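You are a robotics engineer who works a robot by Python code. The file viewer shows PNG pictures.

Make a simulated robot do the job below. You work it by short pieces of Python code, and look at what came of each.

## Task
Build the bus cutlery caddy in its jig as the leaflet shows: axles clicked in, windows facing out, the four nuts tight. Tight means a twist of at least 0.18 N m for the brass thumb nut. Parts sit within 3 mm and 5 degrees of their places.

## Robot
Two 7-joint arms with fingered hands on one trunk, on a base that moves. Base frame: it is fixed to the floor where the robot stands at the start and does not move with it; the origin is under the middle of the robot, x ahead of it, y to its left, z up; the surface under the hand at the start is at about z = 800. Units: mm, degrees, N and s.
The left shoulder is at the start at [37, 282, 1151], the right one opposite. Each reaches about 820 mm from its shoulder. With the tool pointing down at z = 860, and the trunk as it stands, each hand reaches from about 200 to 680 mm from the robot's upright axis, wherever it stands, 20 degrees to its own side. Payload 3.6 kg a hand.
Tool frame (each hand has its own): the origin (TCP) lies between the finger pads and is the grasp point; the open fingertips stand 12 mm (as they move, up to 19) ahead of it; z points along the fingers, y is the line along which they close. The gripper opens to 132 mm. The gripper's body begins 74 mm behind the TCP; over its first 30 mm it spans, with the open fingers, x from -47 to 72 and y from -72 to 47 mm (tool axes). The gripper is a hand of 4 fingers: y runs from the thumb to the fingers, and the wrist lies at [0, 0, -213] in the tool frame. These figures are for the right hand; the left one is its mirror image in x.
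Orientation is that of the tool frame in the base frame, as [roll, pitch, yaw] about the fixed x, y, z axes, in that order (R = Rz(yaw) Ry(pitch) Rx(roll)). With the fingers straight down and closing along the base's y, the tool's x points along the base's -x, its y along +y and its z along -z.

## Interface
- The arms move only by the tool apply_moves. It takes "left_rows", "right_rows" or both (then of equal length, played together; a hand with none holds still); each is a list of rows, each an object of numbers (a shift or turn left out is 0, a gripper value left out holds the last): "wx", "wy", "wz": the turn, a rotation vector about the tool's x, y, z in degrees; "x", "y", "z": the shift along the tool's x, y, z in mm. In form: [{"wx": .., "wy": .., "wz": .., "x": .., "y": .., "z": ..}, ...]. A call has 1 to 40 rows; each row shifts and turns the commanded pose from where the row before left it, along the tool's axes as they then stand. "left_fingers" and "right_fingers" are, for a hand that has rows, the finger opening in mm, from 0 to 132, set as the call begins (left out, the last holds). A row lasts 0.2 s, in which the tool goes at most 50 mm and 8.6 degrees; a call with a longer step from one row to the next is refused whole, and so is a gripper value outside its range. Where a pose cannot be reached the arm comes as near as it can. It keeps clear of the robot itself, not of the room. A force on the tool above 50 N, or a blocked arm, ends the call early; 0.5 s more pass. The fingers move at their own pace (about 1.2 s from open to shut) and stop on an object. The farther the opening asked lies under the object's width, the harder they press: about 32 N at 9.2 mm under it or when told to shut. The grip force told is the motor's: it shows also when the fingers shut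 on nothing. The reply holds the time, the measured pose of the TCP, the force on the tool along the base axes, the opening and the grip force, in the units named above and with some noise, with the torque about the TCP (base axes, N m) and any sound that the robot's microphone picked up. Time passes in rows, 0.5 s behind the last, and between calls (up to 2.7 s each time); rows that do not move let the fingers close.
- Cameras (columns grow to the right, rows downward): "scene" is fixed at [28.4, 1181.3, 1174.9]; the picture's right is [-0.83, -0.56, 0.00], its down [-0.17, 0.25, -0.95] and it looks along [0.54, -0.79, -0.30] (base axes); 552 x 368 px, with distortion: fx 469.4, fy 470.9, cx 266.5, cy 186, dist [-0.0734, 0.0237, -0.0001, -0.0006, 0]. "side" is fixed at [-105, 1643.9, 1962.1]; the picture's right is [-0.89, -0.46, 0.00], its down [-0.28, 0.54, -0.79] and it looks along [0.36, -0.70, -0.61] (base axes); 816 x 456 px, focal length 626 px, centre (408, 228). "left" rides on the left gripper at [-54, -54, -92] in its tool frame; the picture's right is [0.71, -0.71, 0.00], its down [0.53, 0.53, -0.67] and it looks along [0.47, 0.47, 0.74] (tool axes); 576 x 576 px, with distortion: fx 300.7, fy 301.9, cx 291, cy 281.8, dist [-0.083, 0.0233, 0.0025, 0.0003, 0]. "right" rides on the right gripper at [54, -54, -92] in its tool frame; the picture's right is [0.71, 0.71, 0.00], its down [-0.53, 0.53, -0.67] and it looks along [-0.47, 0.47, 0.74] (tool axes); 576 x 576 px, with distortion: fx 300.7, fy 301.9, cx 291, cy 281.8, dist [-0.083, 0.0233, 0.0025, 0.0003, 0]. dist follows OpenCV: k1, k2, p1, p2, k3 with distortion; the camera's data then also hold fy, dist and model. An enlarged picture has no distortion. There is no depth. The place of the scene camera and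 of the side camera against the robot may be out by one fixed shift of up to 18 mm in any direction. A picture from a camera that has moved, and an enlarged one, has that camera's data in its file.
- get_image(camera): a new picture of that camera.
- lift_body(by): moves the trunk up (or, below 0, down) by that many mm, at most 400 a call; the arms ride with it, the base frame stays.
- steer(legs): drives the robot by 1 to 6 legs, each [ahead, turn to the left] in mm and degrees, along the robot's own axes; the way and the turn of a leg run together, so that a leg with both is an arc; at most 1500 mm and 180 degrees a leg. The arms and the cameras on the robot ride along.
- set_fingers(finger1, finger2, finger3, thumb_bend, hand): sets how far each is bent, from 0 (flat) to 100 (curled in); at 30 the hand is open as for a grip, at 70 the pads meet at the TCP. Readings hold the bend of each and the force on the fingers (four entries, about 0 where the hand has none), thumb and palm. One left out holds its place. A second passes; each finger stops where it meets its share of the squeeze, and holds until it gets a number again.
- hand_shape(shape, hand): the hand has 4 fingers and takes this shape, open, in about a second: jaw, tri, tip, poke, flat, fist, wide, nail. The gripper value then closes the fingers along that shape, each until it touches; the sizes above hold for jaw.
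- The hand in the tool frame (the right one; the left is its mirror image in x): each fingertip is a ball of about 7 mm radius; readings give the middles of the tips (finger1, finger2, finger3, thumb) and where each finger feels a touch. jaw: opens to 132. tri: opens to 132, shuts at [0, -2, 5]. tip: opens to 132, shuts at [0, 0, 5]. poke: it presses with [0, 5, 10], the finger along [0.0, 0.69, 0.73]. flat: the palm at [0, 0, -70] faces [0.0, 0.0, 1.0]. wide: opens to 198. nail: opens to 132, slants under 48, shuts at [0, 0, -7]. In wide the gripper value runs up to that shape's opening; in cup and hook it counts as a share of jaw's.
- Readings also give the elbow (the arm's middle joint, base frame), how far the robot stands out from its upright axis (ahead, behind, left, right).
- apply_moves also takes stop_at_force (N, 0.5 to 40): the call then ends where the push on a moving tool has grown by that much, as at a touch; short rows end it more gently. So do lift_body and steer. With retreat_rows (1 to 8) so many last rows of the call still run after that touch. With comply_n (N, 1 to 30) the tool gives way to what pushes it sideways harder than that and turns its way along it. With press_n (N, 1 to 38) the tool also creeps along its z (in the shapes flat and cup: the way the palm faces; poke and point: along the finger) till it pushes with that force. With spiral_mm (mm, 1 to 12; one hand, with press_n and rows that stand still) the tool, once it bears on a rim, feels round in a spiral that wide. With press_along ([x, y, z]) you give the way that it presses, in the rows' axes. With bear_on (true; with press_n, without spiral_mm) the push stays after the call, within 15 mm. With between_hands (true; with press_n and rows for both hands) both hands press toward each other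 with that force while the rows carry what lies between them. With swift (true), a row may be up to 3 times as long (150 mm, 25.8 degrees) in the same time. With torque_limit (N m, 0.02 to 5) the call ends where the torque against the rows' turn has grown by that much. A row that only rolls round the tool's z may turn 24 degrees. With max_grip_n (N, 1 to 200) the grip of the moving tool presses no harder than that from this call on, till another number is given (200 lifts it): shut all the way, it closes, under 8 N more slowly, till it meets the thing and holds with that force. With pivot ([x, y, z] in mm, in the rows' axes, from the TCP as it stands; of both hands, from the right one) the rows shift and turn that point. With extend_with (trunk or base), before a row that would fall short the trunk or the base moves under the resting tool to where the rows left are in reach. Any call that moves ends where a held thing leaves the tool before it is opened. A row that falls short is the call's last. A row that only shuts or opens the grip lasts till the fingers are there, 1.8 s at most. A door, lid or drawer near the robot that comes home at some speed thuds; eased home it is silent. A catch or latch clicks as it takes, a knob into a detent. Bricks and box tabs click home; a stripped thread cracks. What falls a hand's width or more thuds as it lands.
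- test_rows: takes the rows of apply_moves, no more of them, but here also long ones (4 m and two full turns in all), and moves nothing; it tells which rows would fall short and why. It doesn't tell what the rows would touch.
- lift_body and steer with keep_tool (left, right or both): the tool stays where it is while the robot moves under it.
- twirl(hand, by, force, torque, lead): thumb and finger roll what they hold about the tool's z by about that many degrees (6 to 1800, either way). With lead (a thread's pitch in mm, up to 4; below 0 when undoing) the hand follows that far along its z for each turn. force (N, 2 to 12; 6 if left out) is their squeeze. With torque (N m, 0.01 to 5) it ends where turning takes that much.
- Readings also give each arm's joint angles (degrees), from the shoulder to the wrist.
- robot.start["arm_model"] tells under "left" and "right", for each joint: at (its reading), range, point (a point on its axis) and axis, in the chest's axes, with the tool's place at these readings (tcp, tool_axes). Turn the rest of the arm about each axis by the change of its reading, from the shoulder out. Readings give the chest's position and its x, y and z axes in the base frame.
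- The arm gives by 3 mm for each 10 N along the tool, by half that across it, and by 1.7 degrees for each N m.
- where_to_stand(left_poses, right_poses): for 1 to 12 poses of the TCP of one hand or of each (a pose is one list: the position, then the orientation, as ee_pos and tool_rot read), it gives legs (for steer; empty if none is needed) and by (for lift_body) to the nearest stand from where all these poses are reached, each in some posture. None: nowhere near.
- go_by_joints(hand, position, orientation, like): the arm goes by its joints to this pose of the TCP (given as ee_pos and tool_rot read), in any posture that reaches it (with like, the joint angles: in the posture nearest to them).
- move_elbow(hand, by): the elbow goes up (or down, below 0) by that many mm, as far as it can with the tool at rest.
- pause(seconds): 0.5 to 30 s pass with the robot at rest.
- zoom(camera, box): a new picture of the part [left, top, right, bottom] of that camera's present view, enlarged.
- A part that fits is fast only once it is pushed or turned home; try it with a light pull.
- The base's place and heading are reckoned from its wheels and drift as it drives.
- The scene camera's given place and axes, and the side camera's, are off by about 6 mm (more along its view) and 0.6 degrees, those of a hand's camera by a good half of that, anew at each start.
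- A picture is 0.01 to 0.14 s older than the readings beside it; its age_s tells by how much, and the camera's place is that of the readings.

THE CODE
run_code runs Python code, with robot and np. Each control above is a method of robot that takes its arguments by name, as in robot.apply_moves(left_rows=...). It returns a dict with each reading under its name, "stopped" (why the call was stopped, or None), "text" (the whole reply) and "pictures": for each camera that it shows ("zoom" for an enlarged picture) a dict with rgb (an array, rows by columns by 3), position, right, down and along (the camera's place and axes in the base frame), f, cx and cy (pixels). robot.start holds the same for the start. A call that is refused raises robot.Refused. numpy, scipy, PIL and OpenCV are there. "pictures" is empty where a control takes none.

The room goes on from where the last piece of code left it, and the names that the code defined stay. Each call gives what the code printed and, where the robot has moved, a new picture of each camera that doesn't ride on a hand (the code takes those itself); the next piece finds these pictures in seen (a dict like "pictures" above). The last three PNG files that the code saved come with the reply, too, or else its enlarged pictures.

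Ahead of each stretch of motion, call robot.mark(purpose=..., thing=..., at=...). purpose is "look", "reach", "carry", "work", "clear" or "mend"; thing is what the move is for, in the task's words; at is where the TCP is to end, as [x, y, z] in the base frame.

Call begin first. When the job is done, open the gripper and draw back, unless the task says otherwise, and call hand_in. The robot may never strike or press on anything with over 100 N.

Request:
begin()

```text
The code runs in /workdir/runs/start0.
time: 0.0
left_ee_pos: [277.3, 410.3, 1110.1]
left_tool_rot: [180.0, -0.1, -179.9]
left_contact_force: [0.3, 0.8, 0.3]
left_moment: [-0.02, -0.01, 0.02]
left_grip_width: 132.3
left_grasp_force: 0.0
left_shape: jaw
left_bend: [30.0, 30.0, 30.0, 30.0]
left_finger forces: [0.0, 0.0, 0.1, 0.0, 0.1, 0.0]
left_fingertips: [[-73.2, -0.2, 5.2], [0.3, 73.6, 5.1], [72.3, -0.6, 5.5], [-0.5, -72.6, 5.3]]
left_joint angles: [32.8, 124.5, -13.7, 126.7, -52.5, 86.4, -58.0]
left_elbow: [19.6, 539.2, 1321.0]
right_ee_pos: [351.5, 47.0, 1076.8]
right_tool_rot: [179.9, -0.1, -180.0]
right_contact_force: [0.0, 0.1, -0.8]
right_moment: [-0.03, -0.02, -0.01]
right_grip_width: 132.2
right_grasp_force: 0.0
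right_shape: jaw
right_bend: [30.0, 30.0, 30.0, 30.0]
right_finger forces: [0.0, 0.1, 0.0, 0.0, 0.0, 0.1]
right_fingertips: [[71.9, 0.3, 4.9], [-0.5, 72.9, 4.9], [-71.5, -0.2, 4.6], [-0.3, -73.2, 4.4]]
right_joint angles: [91.4, 11.1, -47.8, 91.7, 88.5, -115.2, 7.1]
right_elbow: [354.0, -214.3, 1170.5]
trunk travel left (down, up): [-425.0, 251.0]
robot x, y, heading: [-4.0, 1.3, -0.2]
stands out: [432.0, 250.0, 621.0, 349.0]
chest position: [6.9, 0.2, 1148.0]
chest axes: [[0.9996, 0.0, -0.0293], [0.0, 1.0, -0.0001], [0.0293, 0.0001, 0.9996]]
at 0 s; pictures: scene, side
```

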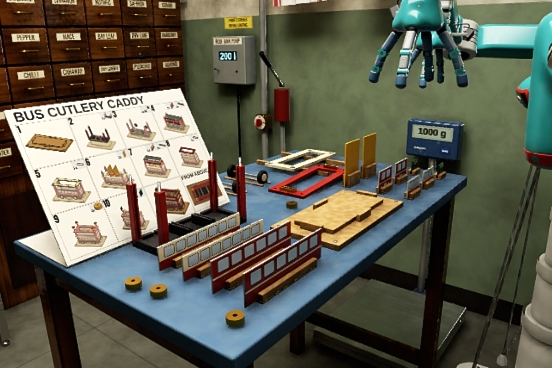

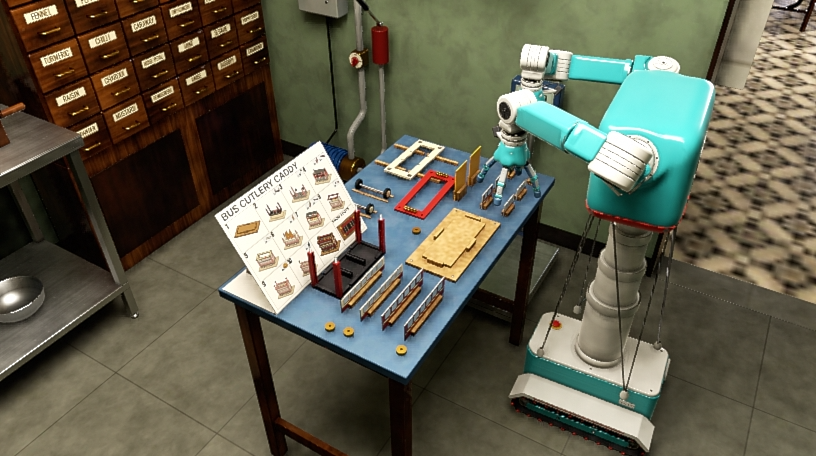

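```python
from PIL import Image
import cv2, os
def save(p,name,scale=1):
    im=Image.fromarray(p['rgb'] if isinstance(p,dict) else p)
    if scale!=1: im=im.resize((int(im.width*scale),int(im.height*scale)),Image.LANCZOS)
    im.save(name)
r=robot.zoom(camera='scene',box=[0,80,230,270])
print(r['text'])
p=r['pictures']['zoom']
print(p.keys(), p['rgb'].shape)
save(p,'z1.png')
print(robot.start.keys())
print(robot.start['arm_model'])
```

```text
1.92 times; it has an f, cx and cy of its own
dict_keys(['position', 'right', 'down', 'along', 'f', 'cx', 'cy', 'age_s', 'rgb']) (372, 552, 3)
dict_keys(['stopped', 'text', 'time', 'left_ee_pos', 'left_tool_rot', 'left_contact_force', 'left_moment', 'left_grip_width', 'left_grasp_force', 'left_shape', 'left_bend', 'left_finger forces', 'left_fingertips', 'left_joint angles', 'left_elbow', 'right_ee_pos', 'right_tool_rot', 'right_contact_force', 'right_moment', 'right_grip_width', 'right_grasp_force', 'right_shape', 'right_bend', 'right_finger forces', 'right_fingertips', 'right_joint angles', 'right_elbow', 'trunk travel left (down, up)', 'robot x, y, heading', 'stands out', 'chest position', 'chest axes', 'pictures', 'arm_model'])
{'left': {'at': [32.76, 124.46, -13.67, 126.73, -52.46, 86.41, -58.01], 'range': [[-66.0, 170.0], [-23.0, 147.0], [-147.0, 147.0], [2.0, 144.0], [-164.0, 164.0], [-115.0, 115.0], [-172.0, 172.0]], 'point': [[19.2, 214.5, 1.5], [30.1, 281.6, 4.6], [15.0, 360.1, 53.3], [7.2, 542.2, 177.0], [98.0, 512.7, 191.7], [264.3, 409.4, 184.5], [266.0, 409.4, 129.5]], 'axis': [[0.0002, -0.9553, -0.2956], [0.8406, -0.1599, 0.5175], [0.161, -0.8384, -0.5207], [0.3039, 0.5441, -0.7821], [-0.8489, 0.5273, 0.037], [0.5281, 0.849, 0.0167], [-0.0305, -0.0007, 0.9995]], 'slides': [False, False, False, False, False, False,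 False], 'tcp': [270.8, 409.5, -28.3], 'tool_axes': [[-0.9995, -0.0017, -0.0305], [-0.0017, 1.0, 0.0006], [0.0305, 0.0007, -0.9995]]}, 'right': {'at': [91.44, 11.11, -47.78, 91.68, 88.51, -115.2, 7.13], 'range': [[-66.0, 170.0], [-23.0, 147.0], [-147.0, 147.0], [2.0, 144.0], [-164.0, 164.0], [-115.0, 115.0], [-172.0, 172.0]], 'point': [[19.2, -214.7, 1.5], [39.3, -276.6, 21.2], [132.3, -266.4, 20.5], [346.6, -216.4, 31.4], [364.0, -129.7, 70.4], [339.6, 46.1, 153.2], [341.2, 46.1, 98.2]], 'axis': [[-0.0002, -0.9554, 0.2955], [0.0257, -0.2954, -0.955], [0.9941, 0.1086, -0.0068], [0.052, -0.4192, 0.9064], [-0.1246, 0.8978, 0.4223], [0.9919, 0.124, 0.0291], [0.0293, 0.0001, -0.9996]], 'slides': [False, False, False, False, False, False, False], 'tcp': [345.9, 46.1, -59.6], 'tool_axes': [[-0.9996, 0.0001, -0.0293], [0.0001, 1.0, 0.0001], [0.0293, 0.0001, -0.9996]]}}
at 0 s; pictures: z1.png
```

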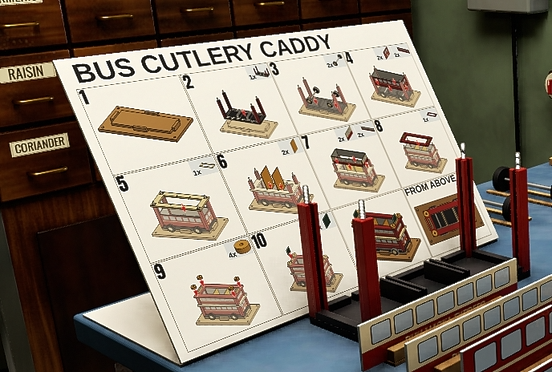

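```python
def zoom(cam,box,name=None,scale=1):
    r=robot.zoom(camera=cam,box=[float(b) for b in box])
    p=r['pictures']['zoom']
    if name: save(p,name,scale)
    return p
zoom('scene',[15,112,107,173],'z1.png',2)
zoom('scene',[95,96,187,157],'z2.png',2)
zoom('scene',[30,150,122,211],'z3.png',2)
```

```text
at 0 s; pictures: z1.png, z2.png, z3.png
```

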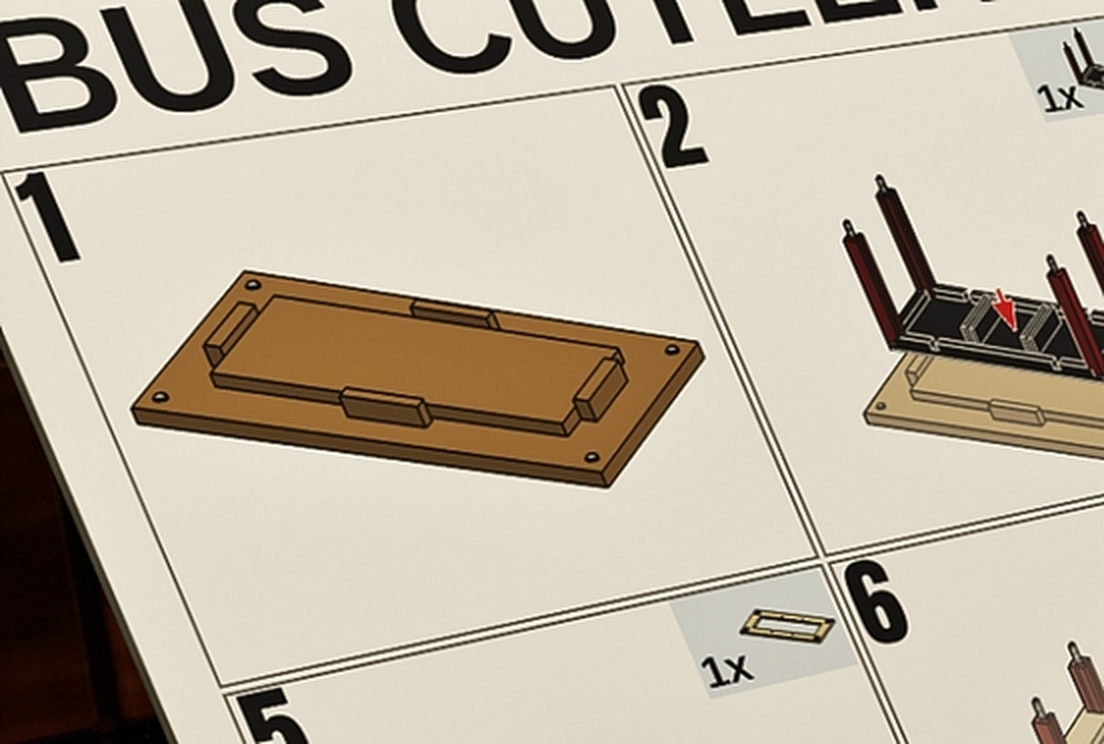

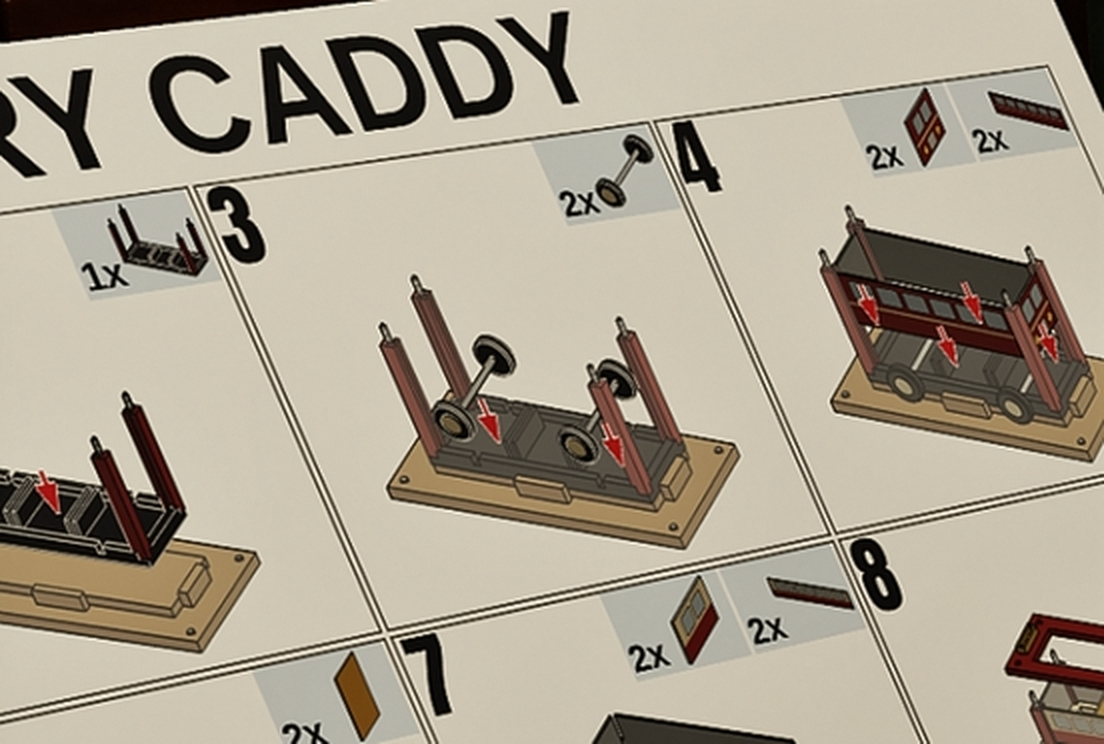

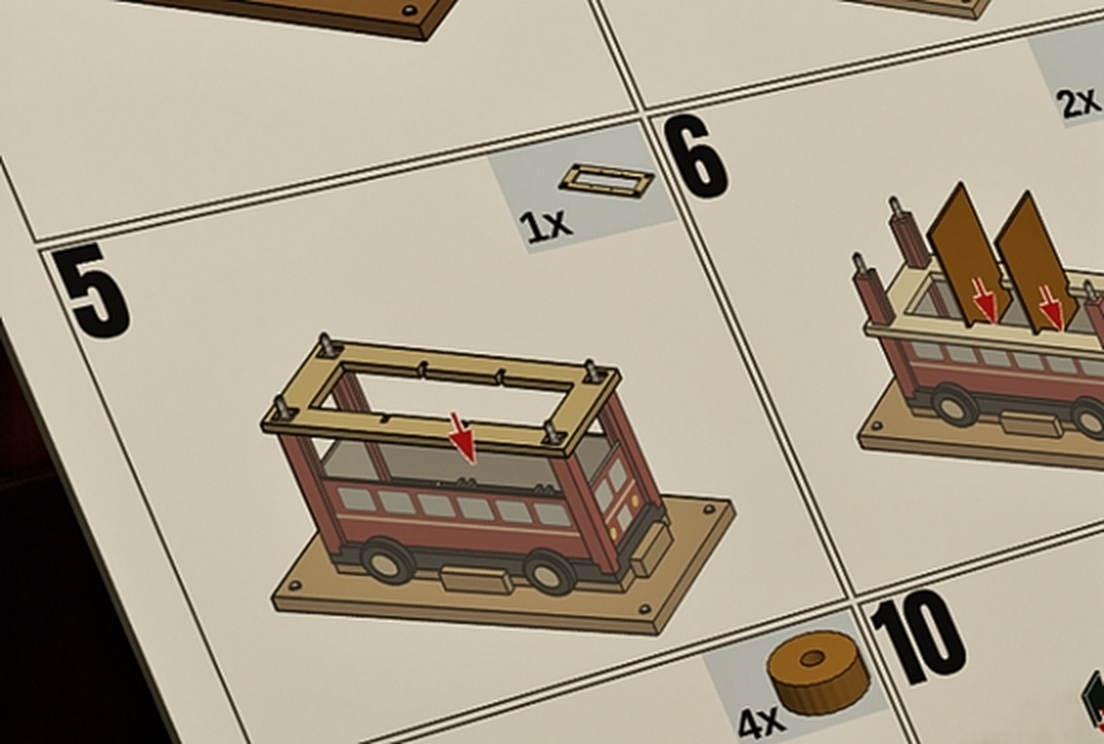

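```python
zoom('scene',[110,132,202,193],'z1.png',2)
zoom('scene',[55,195,147,256],'z2.png',2)
zoom('scene',[130,168,222,229],'z3.png',2)
```

```text
at 0 s; pictures: z1.png, z2.png, z3.png
```

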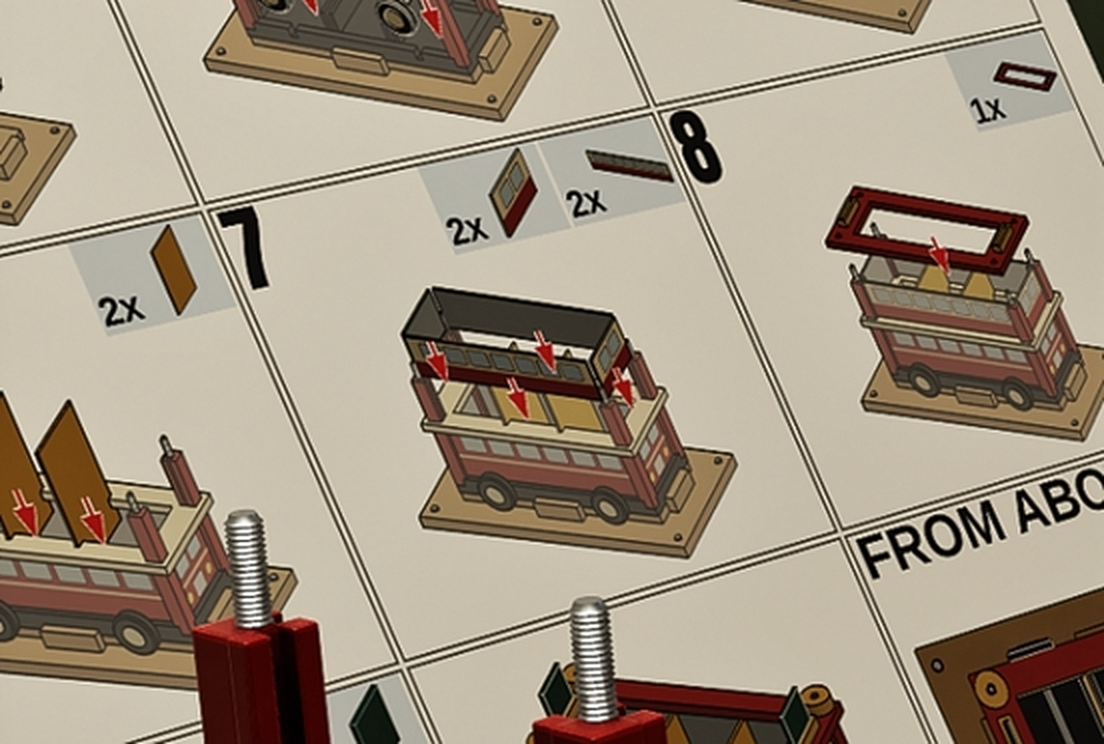

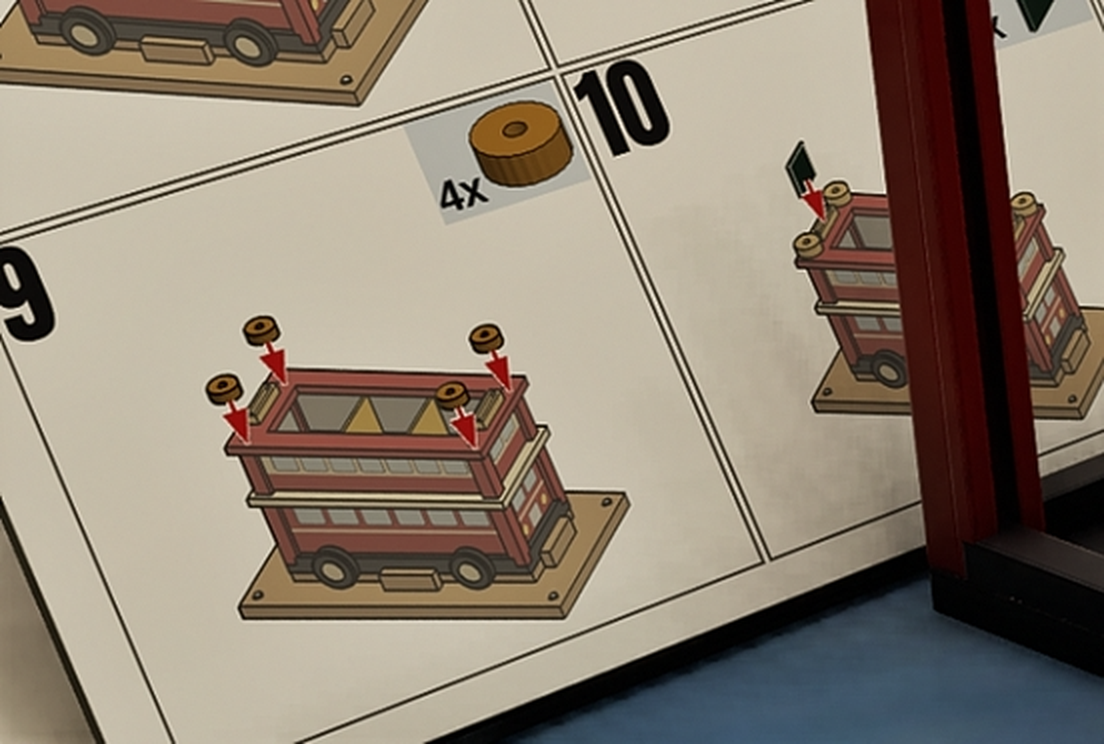

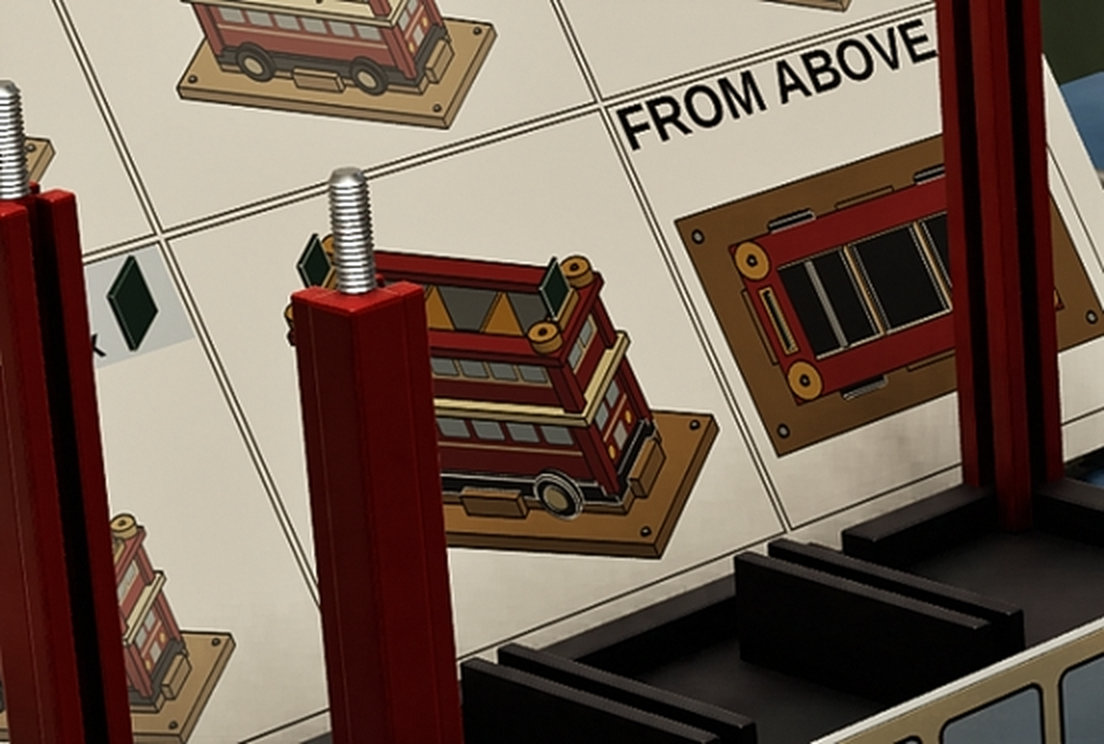

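```python
zoom('side',[290,120,570,370],'z1.png',1.5)
L0=robot.get_image(camera='left')['pictures']['left']; save(L0,'z2.png',1.6)
R0=robot.get_image(camera='right')['pictures']['right']; save(R0,'z3.png',1.6)
for p in (L0,R0): print({k:v for k,v in p.items() if k!='rgb'})
```

```text
{'position': array([ 332.2,  354.8, 1200.8]), 'right': array([-7.060e-01, -7.082e-01, -6.000e-04]), 'down': array([-0.5262,  0.5241,  0.6697]), 'along': array([-0.474 ,  0.4731, -0.7426]), 'f': 300.7, 'cx': 291.0, 'cy': 281.8, 'fy': 301.9, 'dist': array([-0.083 ,  0.0233,  0.0025,  0.0003,  0.    ]), 'model': 'radial', 'age_s': 0.037}
{'position': array([ 297.5,   -8.3, 1168. ]), 'right': array([-0.7067,  0.7075,  0.0015]), 'down': array([0.5276, 0.5256, 0.6674]), 'along': array([ 0.4715,  0.4724, -0.7447]), 'f': 300.7, 'cx': 291.0, 'cy': 281.8, 'fy': 301.9, 'dist': array([-0.083 ,  0.0233,  0.0025,  0.0003,  0.    ]), 'model': 'radial', 'age_s': 0.041}
at 0 s; pictures: z1.png, z2.png, z3.png
```

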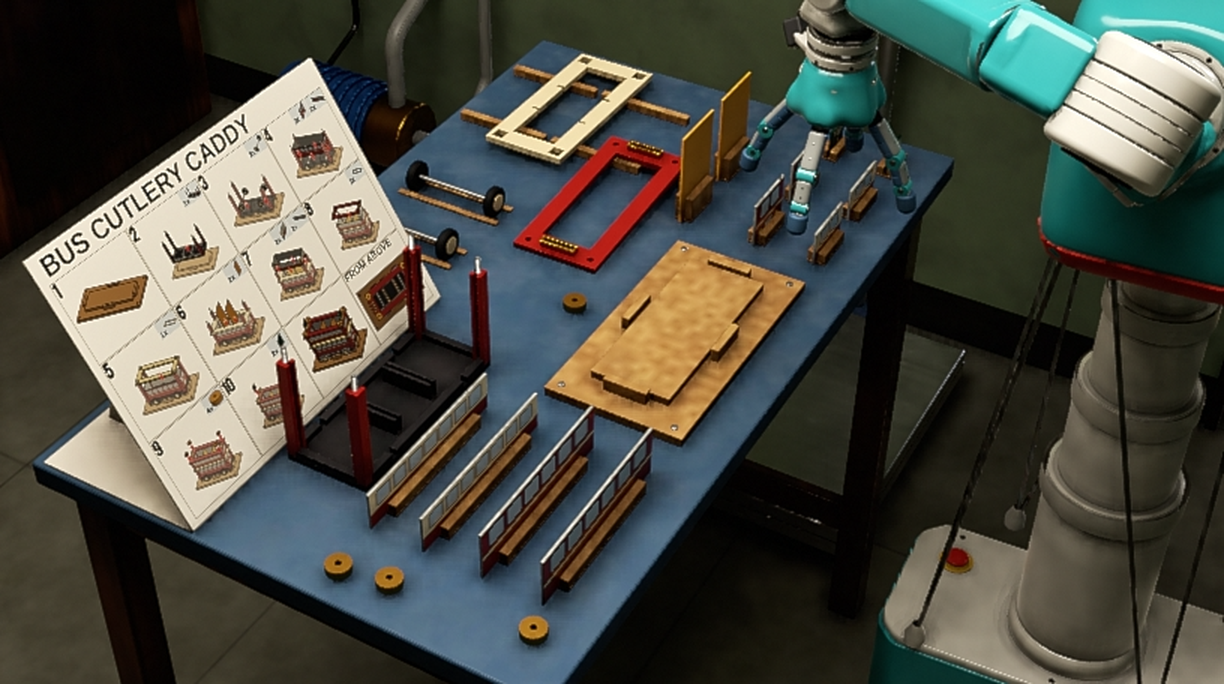

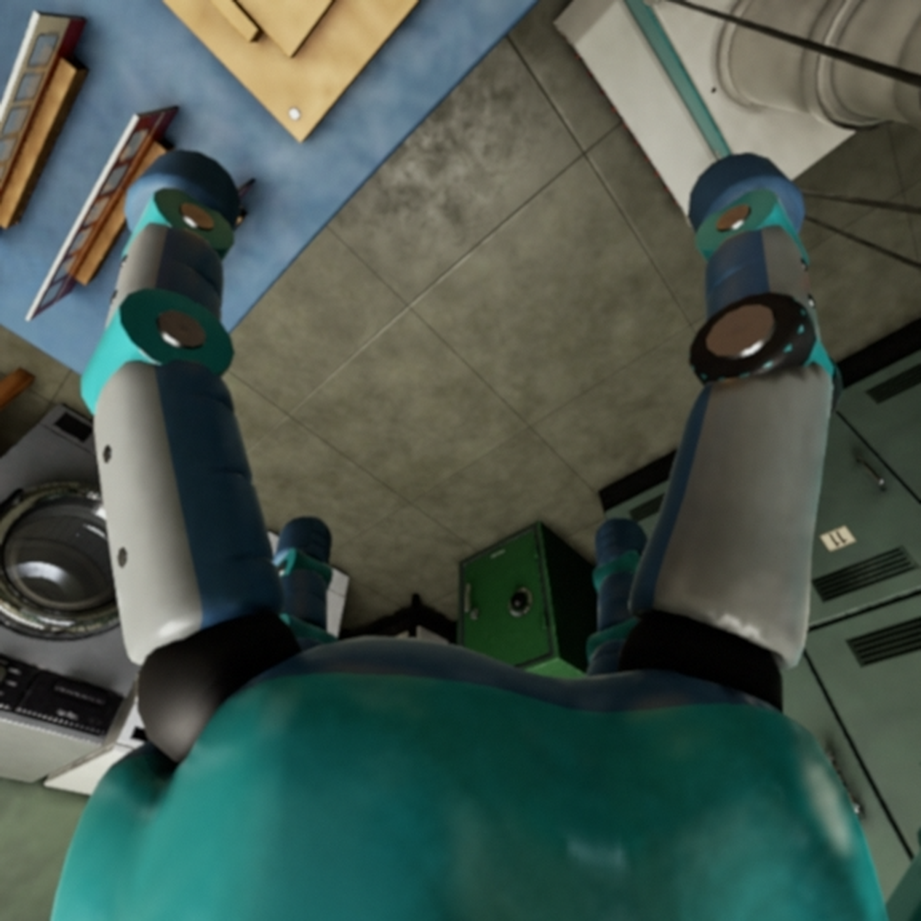

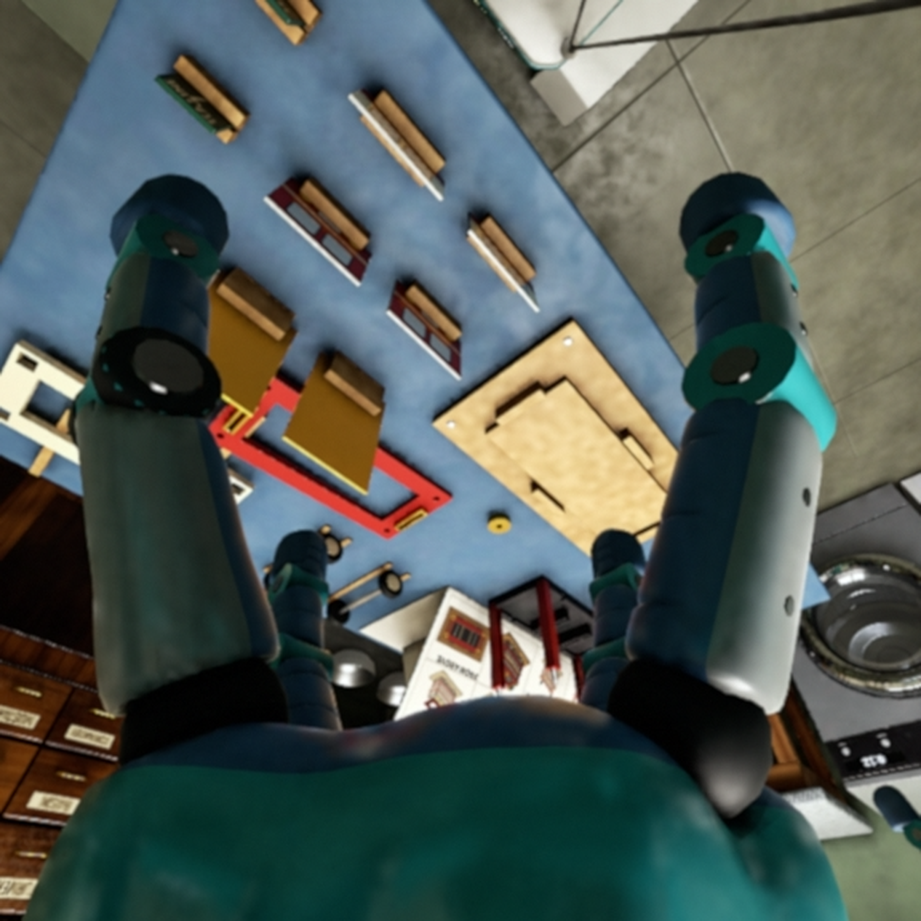

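```python
zoom('scene',[115,145,253,280],'z1.png',2)
zoom('scene',[270,175,408,255],'z2.png',2)
zoom('scene',[150,210,330,330],'z3.png',2)
```

```text
at 0 s; pictures: z1.png, z2.png, z3.png
```

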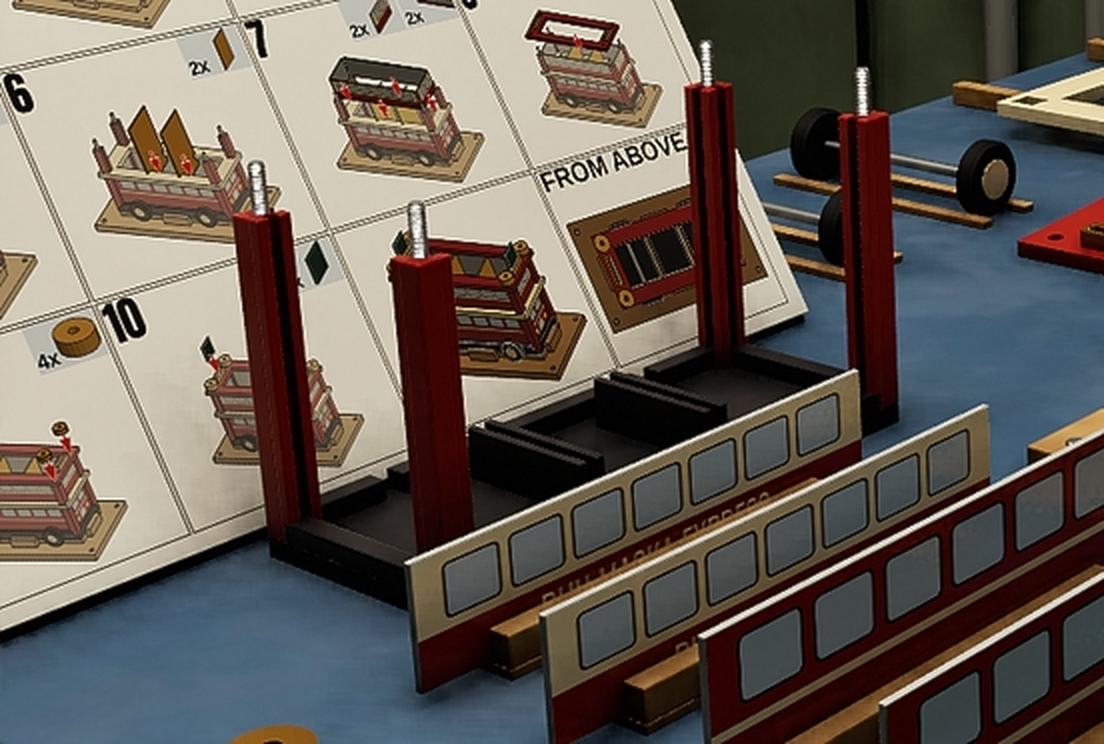

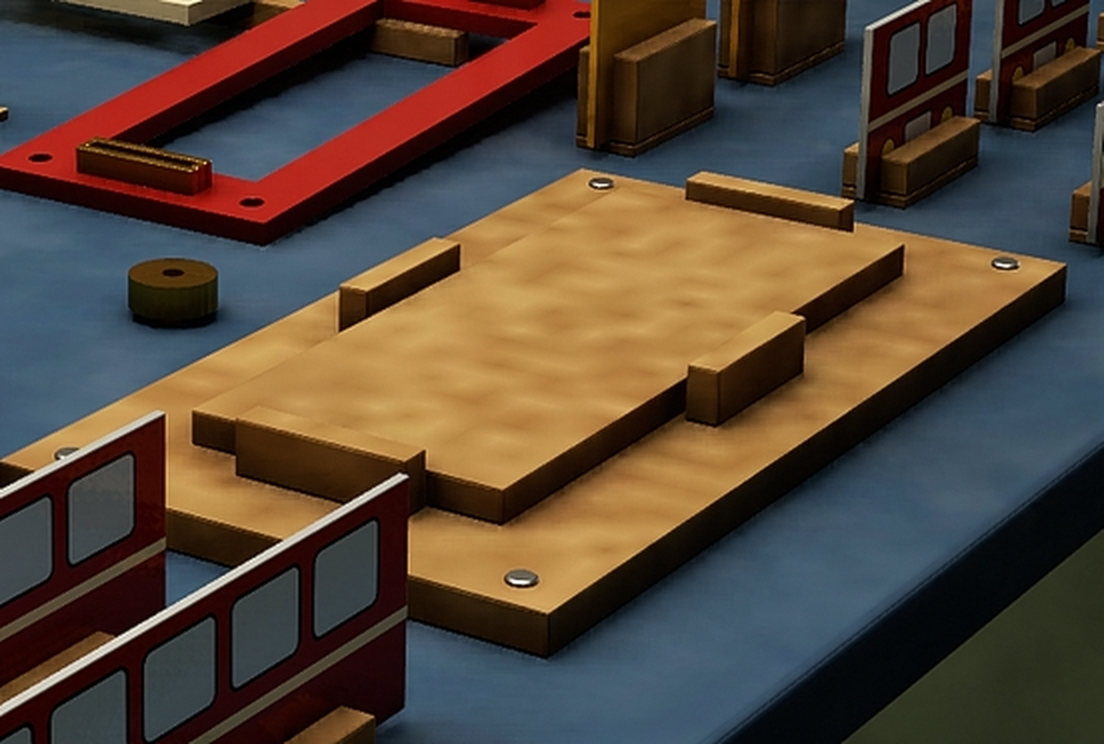

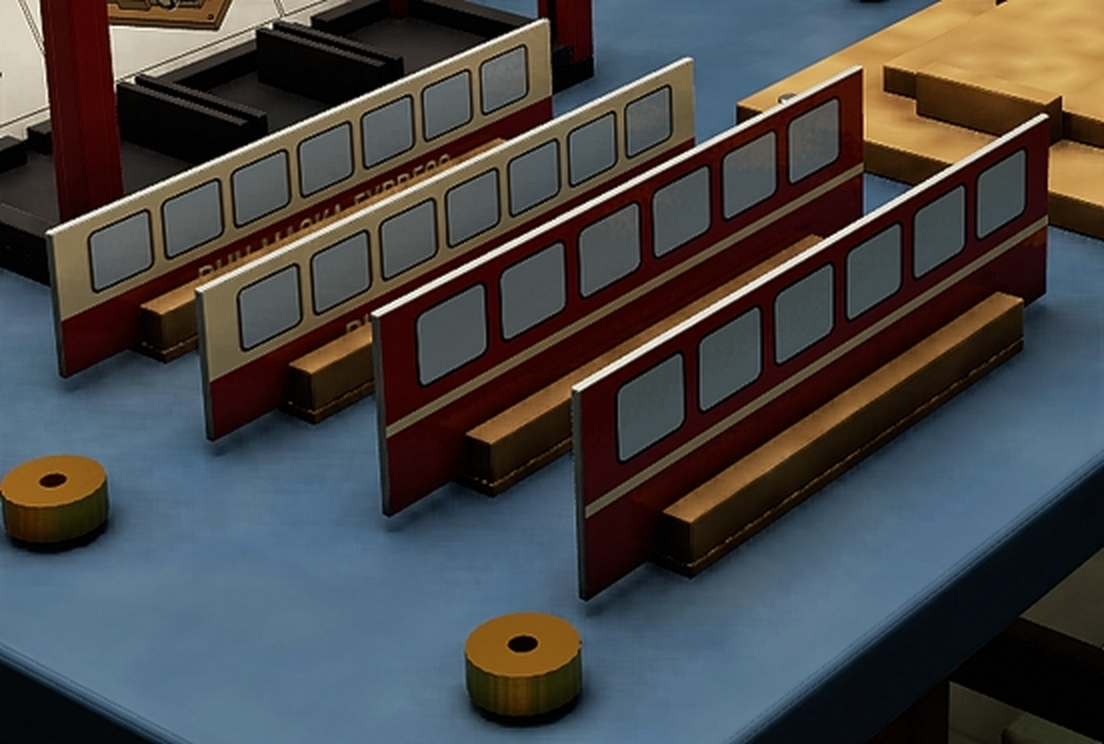

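```python
zoom('scene',[215,135,353,215],'z1.png',2)
zoom('scene',[335,120,455,205],'z2.png',2)
zoom('side',[370,130,506,230],'z3.png',1.5)
```

```text
at 0 s; pictures: z1.png, z2.png, z3.png
```

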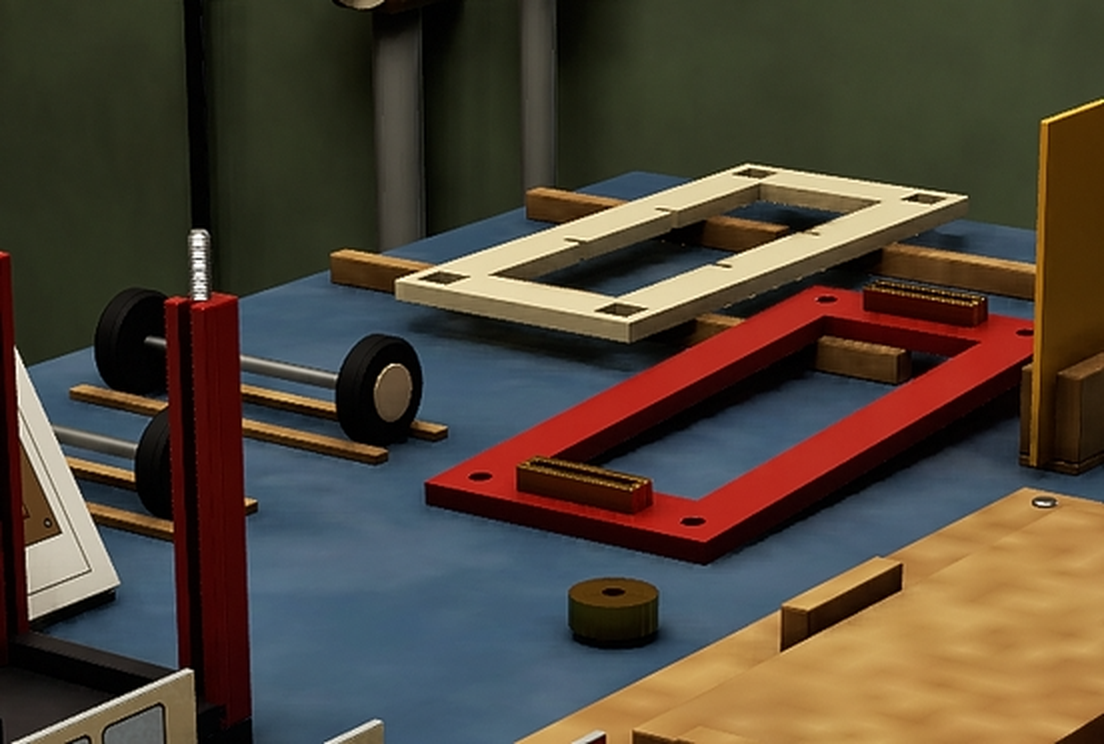

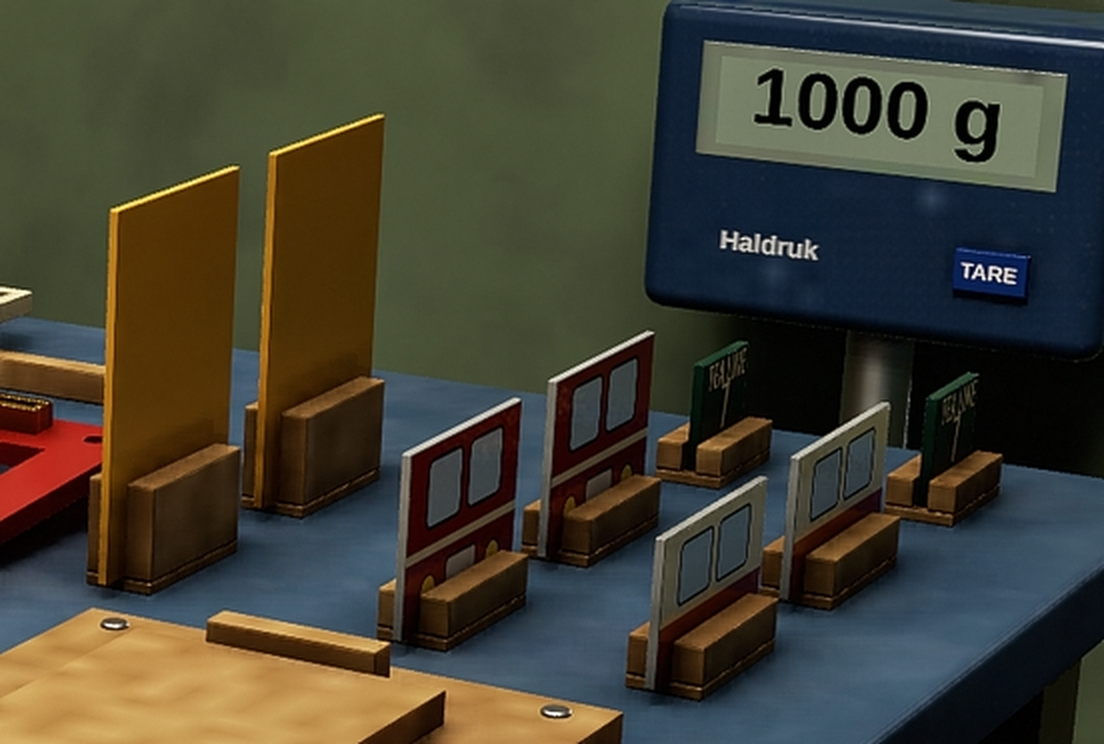

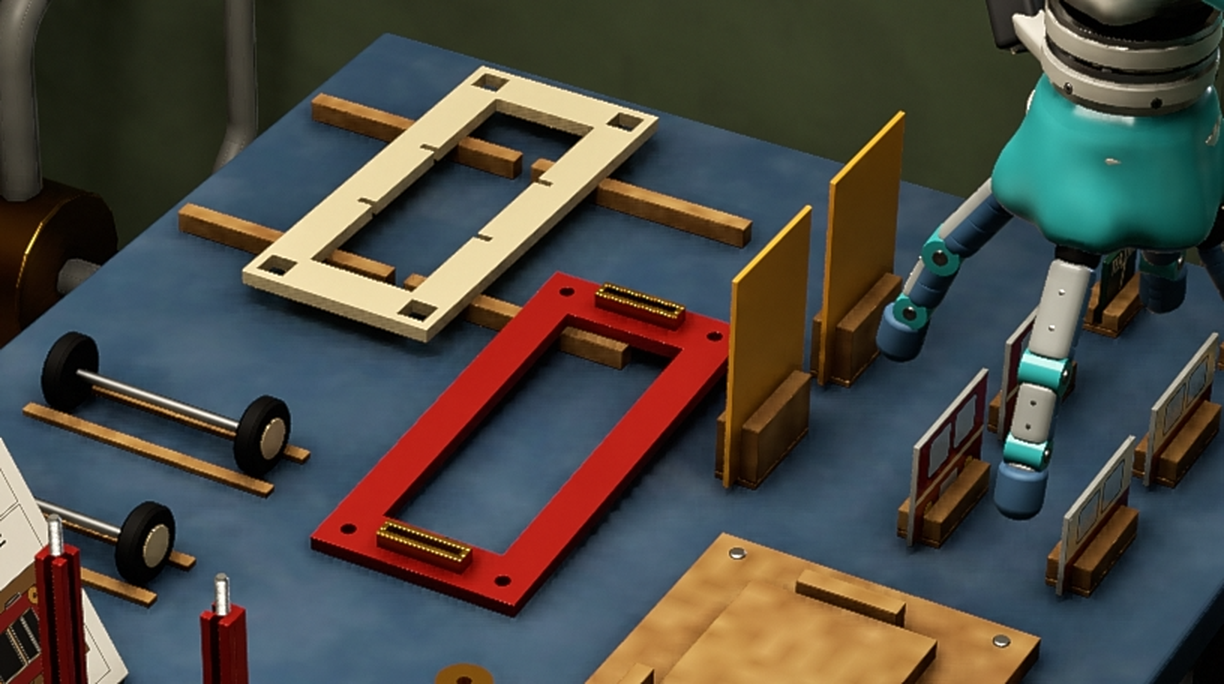

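```python
from scipy.spatial.transform import Rotation as Rot
from scipy.optimize import least_squares
np.set_printoptions(precision=2,suppress=True,linewidth=160)
Z={}
def zz(key,cam,box,name=None,scale=2):
    p=zoom(cam,box); p=dict(p); p['cam']=cam; p['scale']=scale; Z[key]=p
    if name: save(p,name,scale)
    return p
p=zz('a','side',[295,205,431,330],'z1.png',1.5)
print({k:v for k,v in p.items() if k!='rgb'},p['rgb'].shape)
p=zz('b','side',[390,200,526,290],'z2.png',1.5)
print({k:v for k,v in p.items() if k!='rgb'},p['rgb'].shape)
p=zz('c','side',[315,260,465,362],'z3.png',1.5)
print({k:v for k,v in p.items() if k!='rgb'},p['rgb'].shape)
for c in ('scene','side'): print({k:v for k,v in robot.start['pictures'][c].items() if k!='rgb'})
```

```text
{'position': array([-105. , 1643.9, 1962.1]), 'right': array([-0.89, -0.46,  0.  ]), 'down': array([-0.28,  0.54, -0.79]), 'along': array([ 0.36, -0.7 , -0.61]), 'f': 2285.2, 'cx': 572.2, 'cy': 83.9, 'age_s': 0.066, 'cam': 'side', 'scale': 1.5} (456, 816, 3)
{'position': array([-105. , 1643.9, 1962.1]), 'right': array([-0.89, -0.46,  0.  ]), 'down': array([-0.28,  0.54, -0.79]), 'along': array([ 0.36, -0.7 , -0.61]), 'f': 3173.9, 'cx': 154.7, 'cy': 141.9, 'age_s': 0.066, 'cam': 'side', 'scale': 1.5} (456, 816, 3)
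{'position': array([-105. , 1643.9, 1962.1]), 'right': array([-0.89, -0.46,  0.  ]), 'down': array([-0.28,  0.54, -0.79]), 'along': array([ 0.36, -0.7 , -0.61]), 'f': 2800.5, 'cx': 488.5, 'cy': -143.1, 'age_s': 0.066, 'cam': 'side', 'scale': 1.5} (456, 816, 3)
{'position': array([  28.4, 1181.3, 1174.9]), 'right': array([-0.83, -0.56,  0.  ]), 'down': array([-0.17,  0.25, -0.95]), 'along': array([ 0.54, -0.79, -0.3 ]), 'f': 469.4, 'cx': 266.5, 'cy': 186.0, 'fy': 470.9, 'dist': array([-0.07,  0.02, -0.  , -0.  ,  0.  ]), 'model': 'radial', 'age_s': 0.082}
{'position': array([-105. , 1643.9, 1962.1]), 'right': array([-0.89, -0.46,  0.  ]), 'down': array([-0.28,  0.54, -0.79]), 'along': array([ 0.36, -0.7 , -0.61]), 'f': 626.4, 'cx': 408.0, 'cy': 228.0, 'age_s': 0.066}
at 0 s; pictures: z1.png, z2.png, z3.png
```

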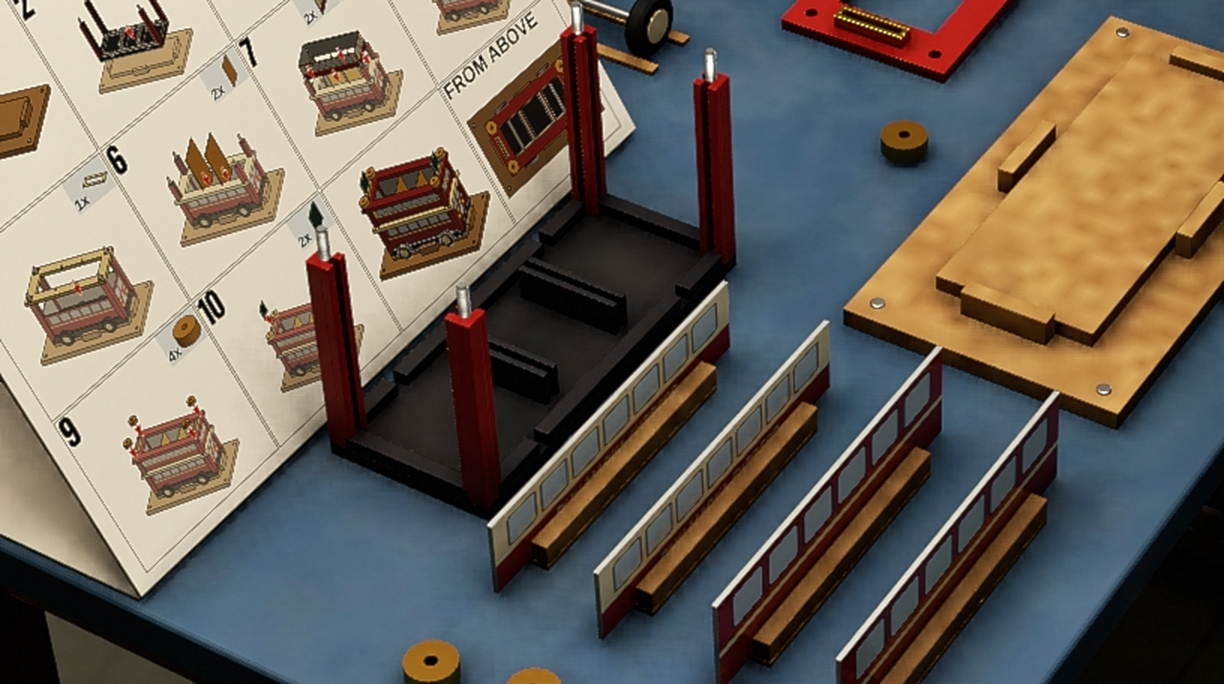

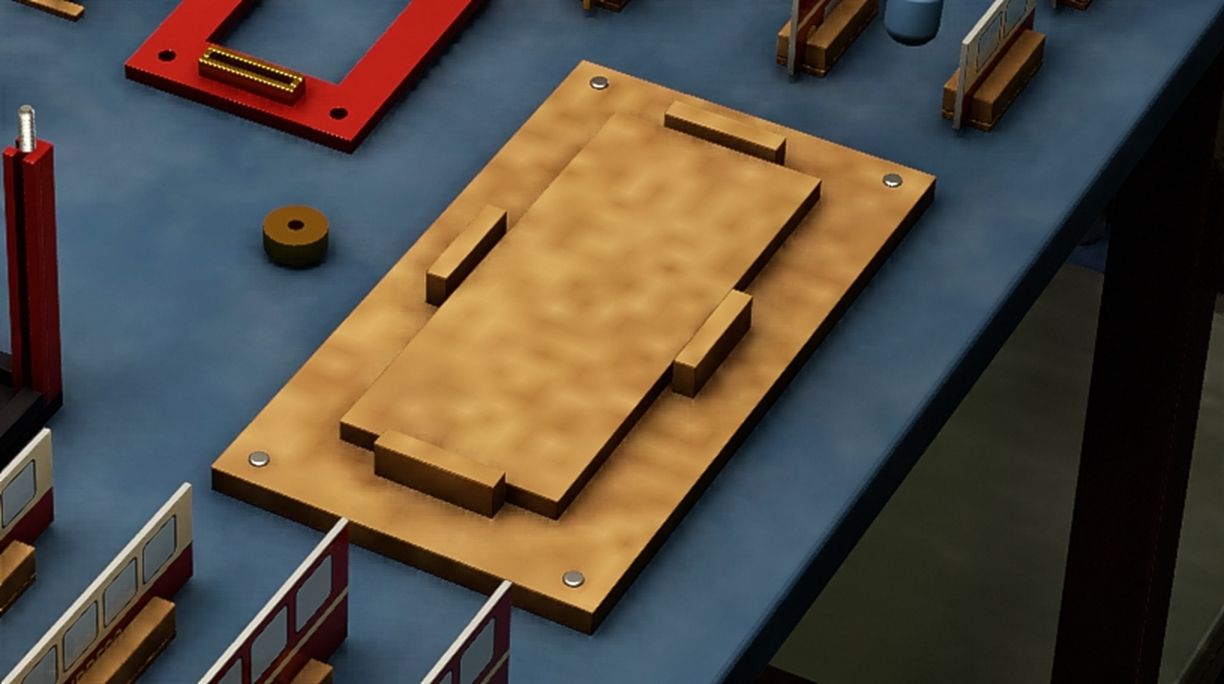

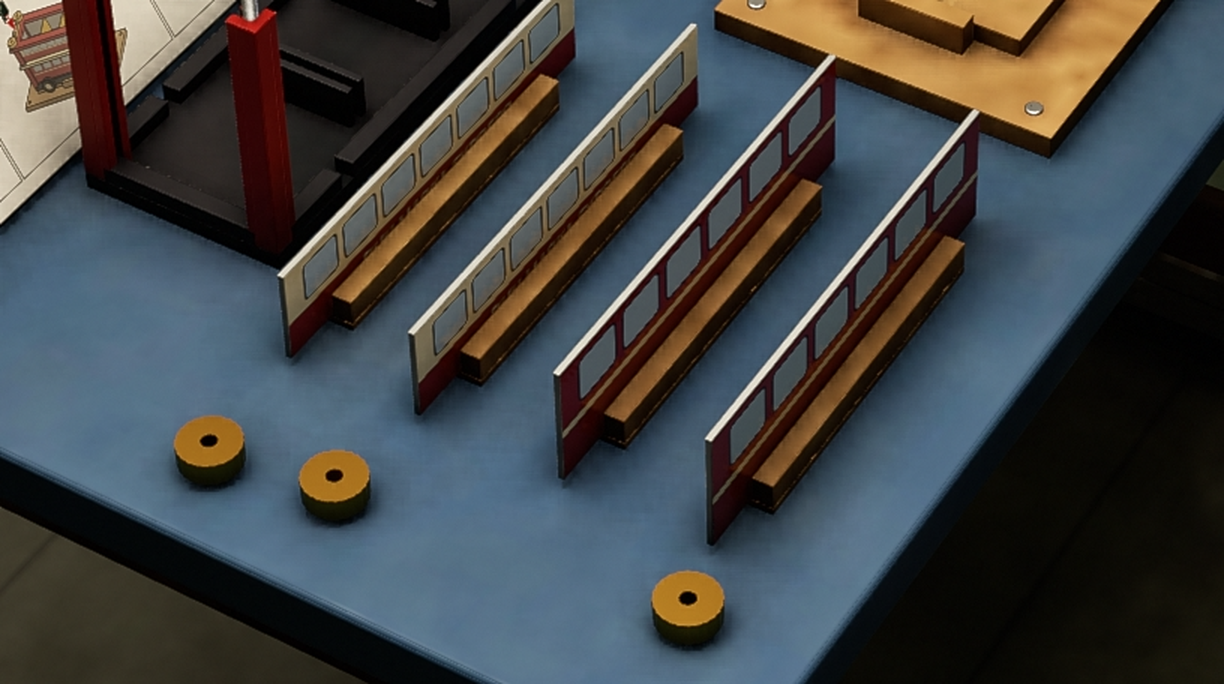

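```python
zz('s1','scene',[115,145,253,280]);zz('s2','scene',[270,175,408,255]);zz('s3','scene',[150,210,330,330]);zz('s4','scene',[215,135,353,215]);zz('s5','scene',[335,120,455,205])
zz('d0','side',[370,130,506,230],scale=1.5)
def camR(p): 
    R=np.array([p['right'],p['down'],p['along']]).T
    u,s,vt=np.linalg.svd(R); return u@vt
def ray0(p,u,v):
    s=p.get('scale',1); u=(u+0.5)/s-0.5; v=(v+0.5)/s-0.5
    if 'dist' in p:
        K=np.array([[p['f'],0,p['cx']],[0,p['fy'],p['cy']],[0,0,1]])
        x,y=cv2.undistortPointsIter(np.array([[[u,v]]],float),K,np.array(p['dist']),None,None,(3,50,1e-9))[0,0]
    else: x=(u-p['cx'])/p['f']; y=(v-p['cy'])/p['f']
    return np.array([x,y,1.0])
def pose_of(p): return np.array(p['position'],float),camR(p)
def ray(k,u,v):
    p=Z[k]; o,R=pose_of(p); d=R@ray0(p,u,v); return o,d/np.linalg.norm(d)
def tri(*obs):
    A=np.zeros((3,3));b=np.zeros(3);rs=[ray(*o) for o in obs]
    for o,d in rs: M=np.eye(3)-np.outer(d,d);A+=M;b+=M@o
    X=np.linalg.solve(A,b)
    return X,np.array([np.linalg.norm(np.cross(X-o,d)) for o,d in rs])
def onz(k,u,v,z):
    o,d=ray(k,u,v); return o+d*(z-o[2])/d[2]
OBS={'J1':[('b',599,82),('s2',601,183)],'J2':[('b',892,180),('s2',1004,263)],'J3':[('b',573,578),('s2',521,577)],'J4':[('b',259,458),('s2',67,453)],
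'N1':[('b',296,225),('s2',173,272)],'N2':[('c',208,440),('s3',53,480)],'N4':[('c',688,598),('s3',522,643)],
'S1':[('a',576,6),('s1',706,42)],'S2':[('a',710,50),('s1',862,68)],'S4':[('a',322,229),('s1',255,162)],'S3':[('a',463,287),('s1',416,202)],
'RH1':[('d0',567,291),('s4',826,299)],'RH2':[('d0',714,336),('s4',1025,332)],'RH3':[('d0',502,580),('s4',693,521)],'RH4':[('d0',348,528),('s4',481,476)],
'DC1':[('d0',483,66),('s4',748,163)],'DC2':[('d0',658,116),('s4',968,196)],'DC3':[('d0',428,330),('s4',631,324)],'DC4':[('d0',243,271),('s4',396,281)],
}
for k,o in OBS.items(): print(k,*tri(*o))
```

```text
J1 [478.64 183.46 822.74] [3.92 3.92]
J2 [347.62 197.21 827.12] [3.16 3.16]
J3 [365.32 466.05 825.2 ] [2.52 2.52]
J4 [496.88 453.58 820.78] [2.9 2.9]
N1 [547.52 320.72 819.91] [3.86 3.86]
N2 [600.4  701.51 754.55] [17.26 17.26]
N4 [369.7  757.15 823.9 ] [2.32 2.32]
S1 [675.08 443.46 942.8 ] [3.61 3.61]
S2 [594.3  448.66 945.09] [2.9 2.9]
S4 [690.64 650.38 940.77] [2.92 2.92]
S3 [606.95 658.3  943.45] [2.86 2.86]
RH1 [637.88  27.33 827.56] [4.98 4.98]
RH2 [555.94  35.39 830.17] [4.61 4.61]
RH3 [568.23 240.75 815.23] [4.35 4.35]
RH4 [650.59 233.18 812.53] [4.73 4.73]
DC1 [ 774.69 -157.34  824.58] [6.35 6.35]
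DC2 [ 668.41 -147.7   826.96] [5.81 5.81]
DC3 [685.62  83.38 823.36] [5.11 5.11]
DC4 [793.74  73.22 820.55] [5.54 5.54]
at 0 s; pictures: 024_zoom.png, 025_zoom.png, 026_zoom.png
```

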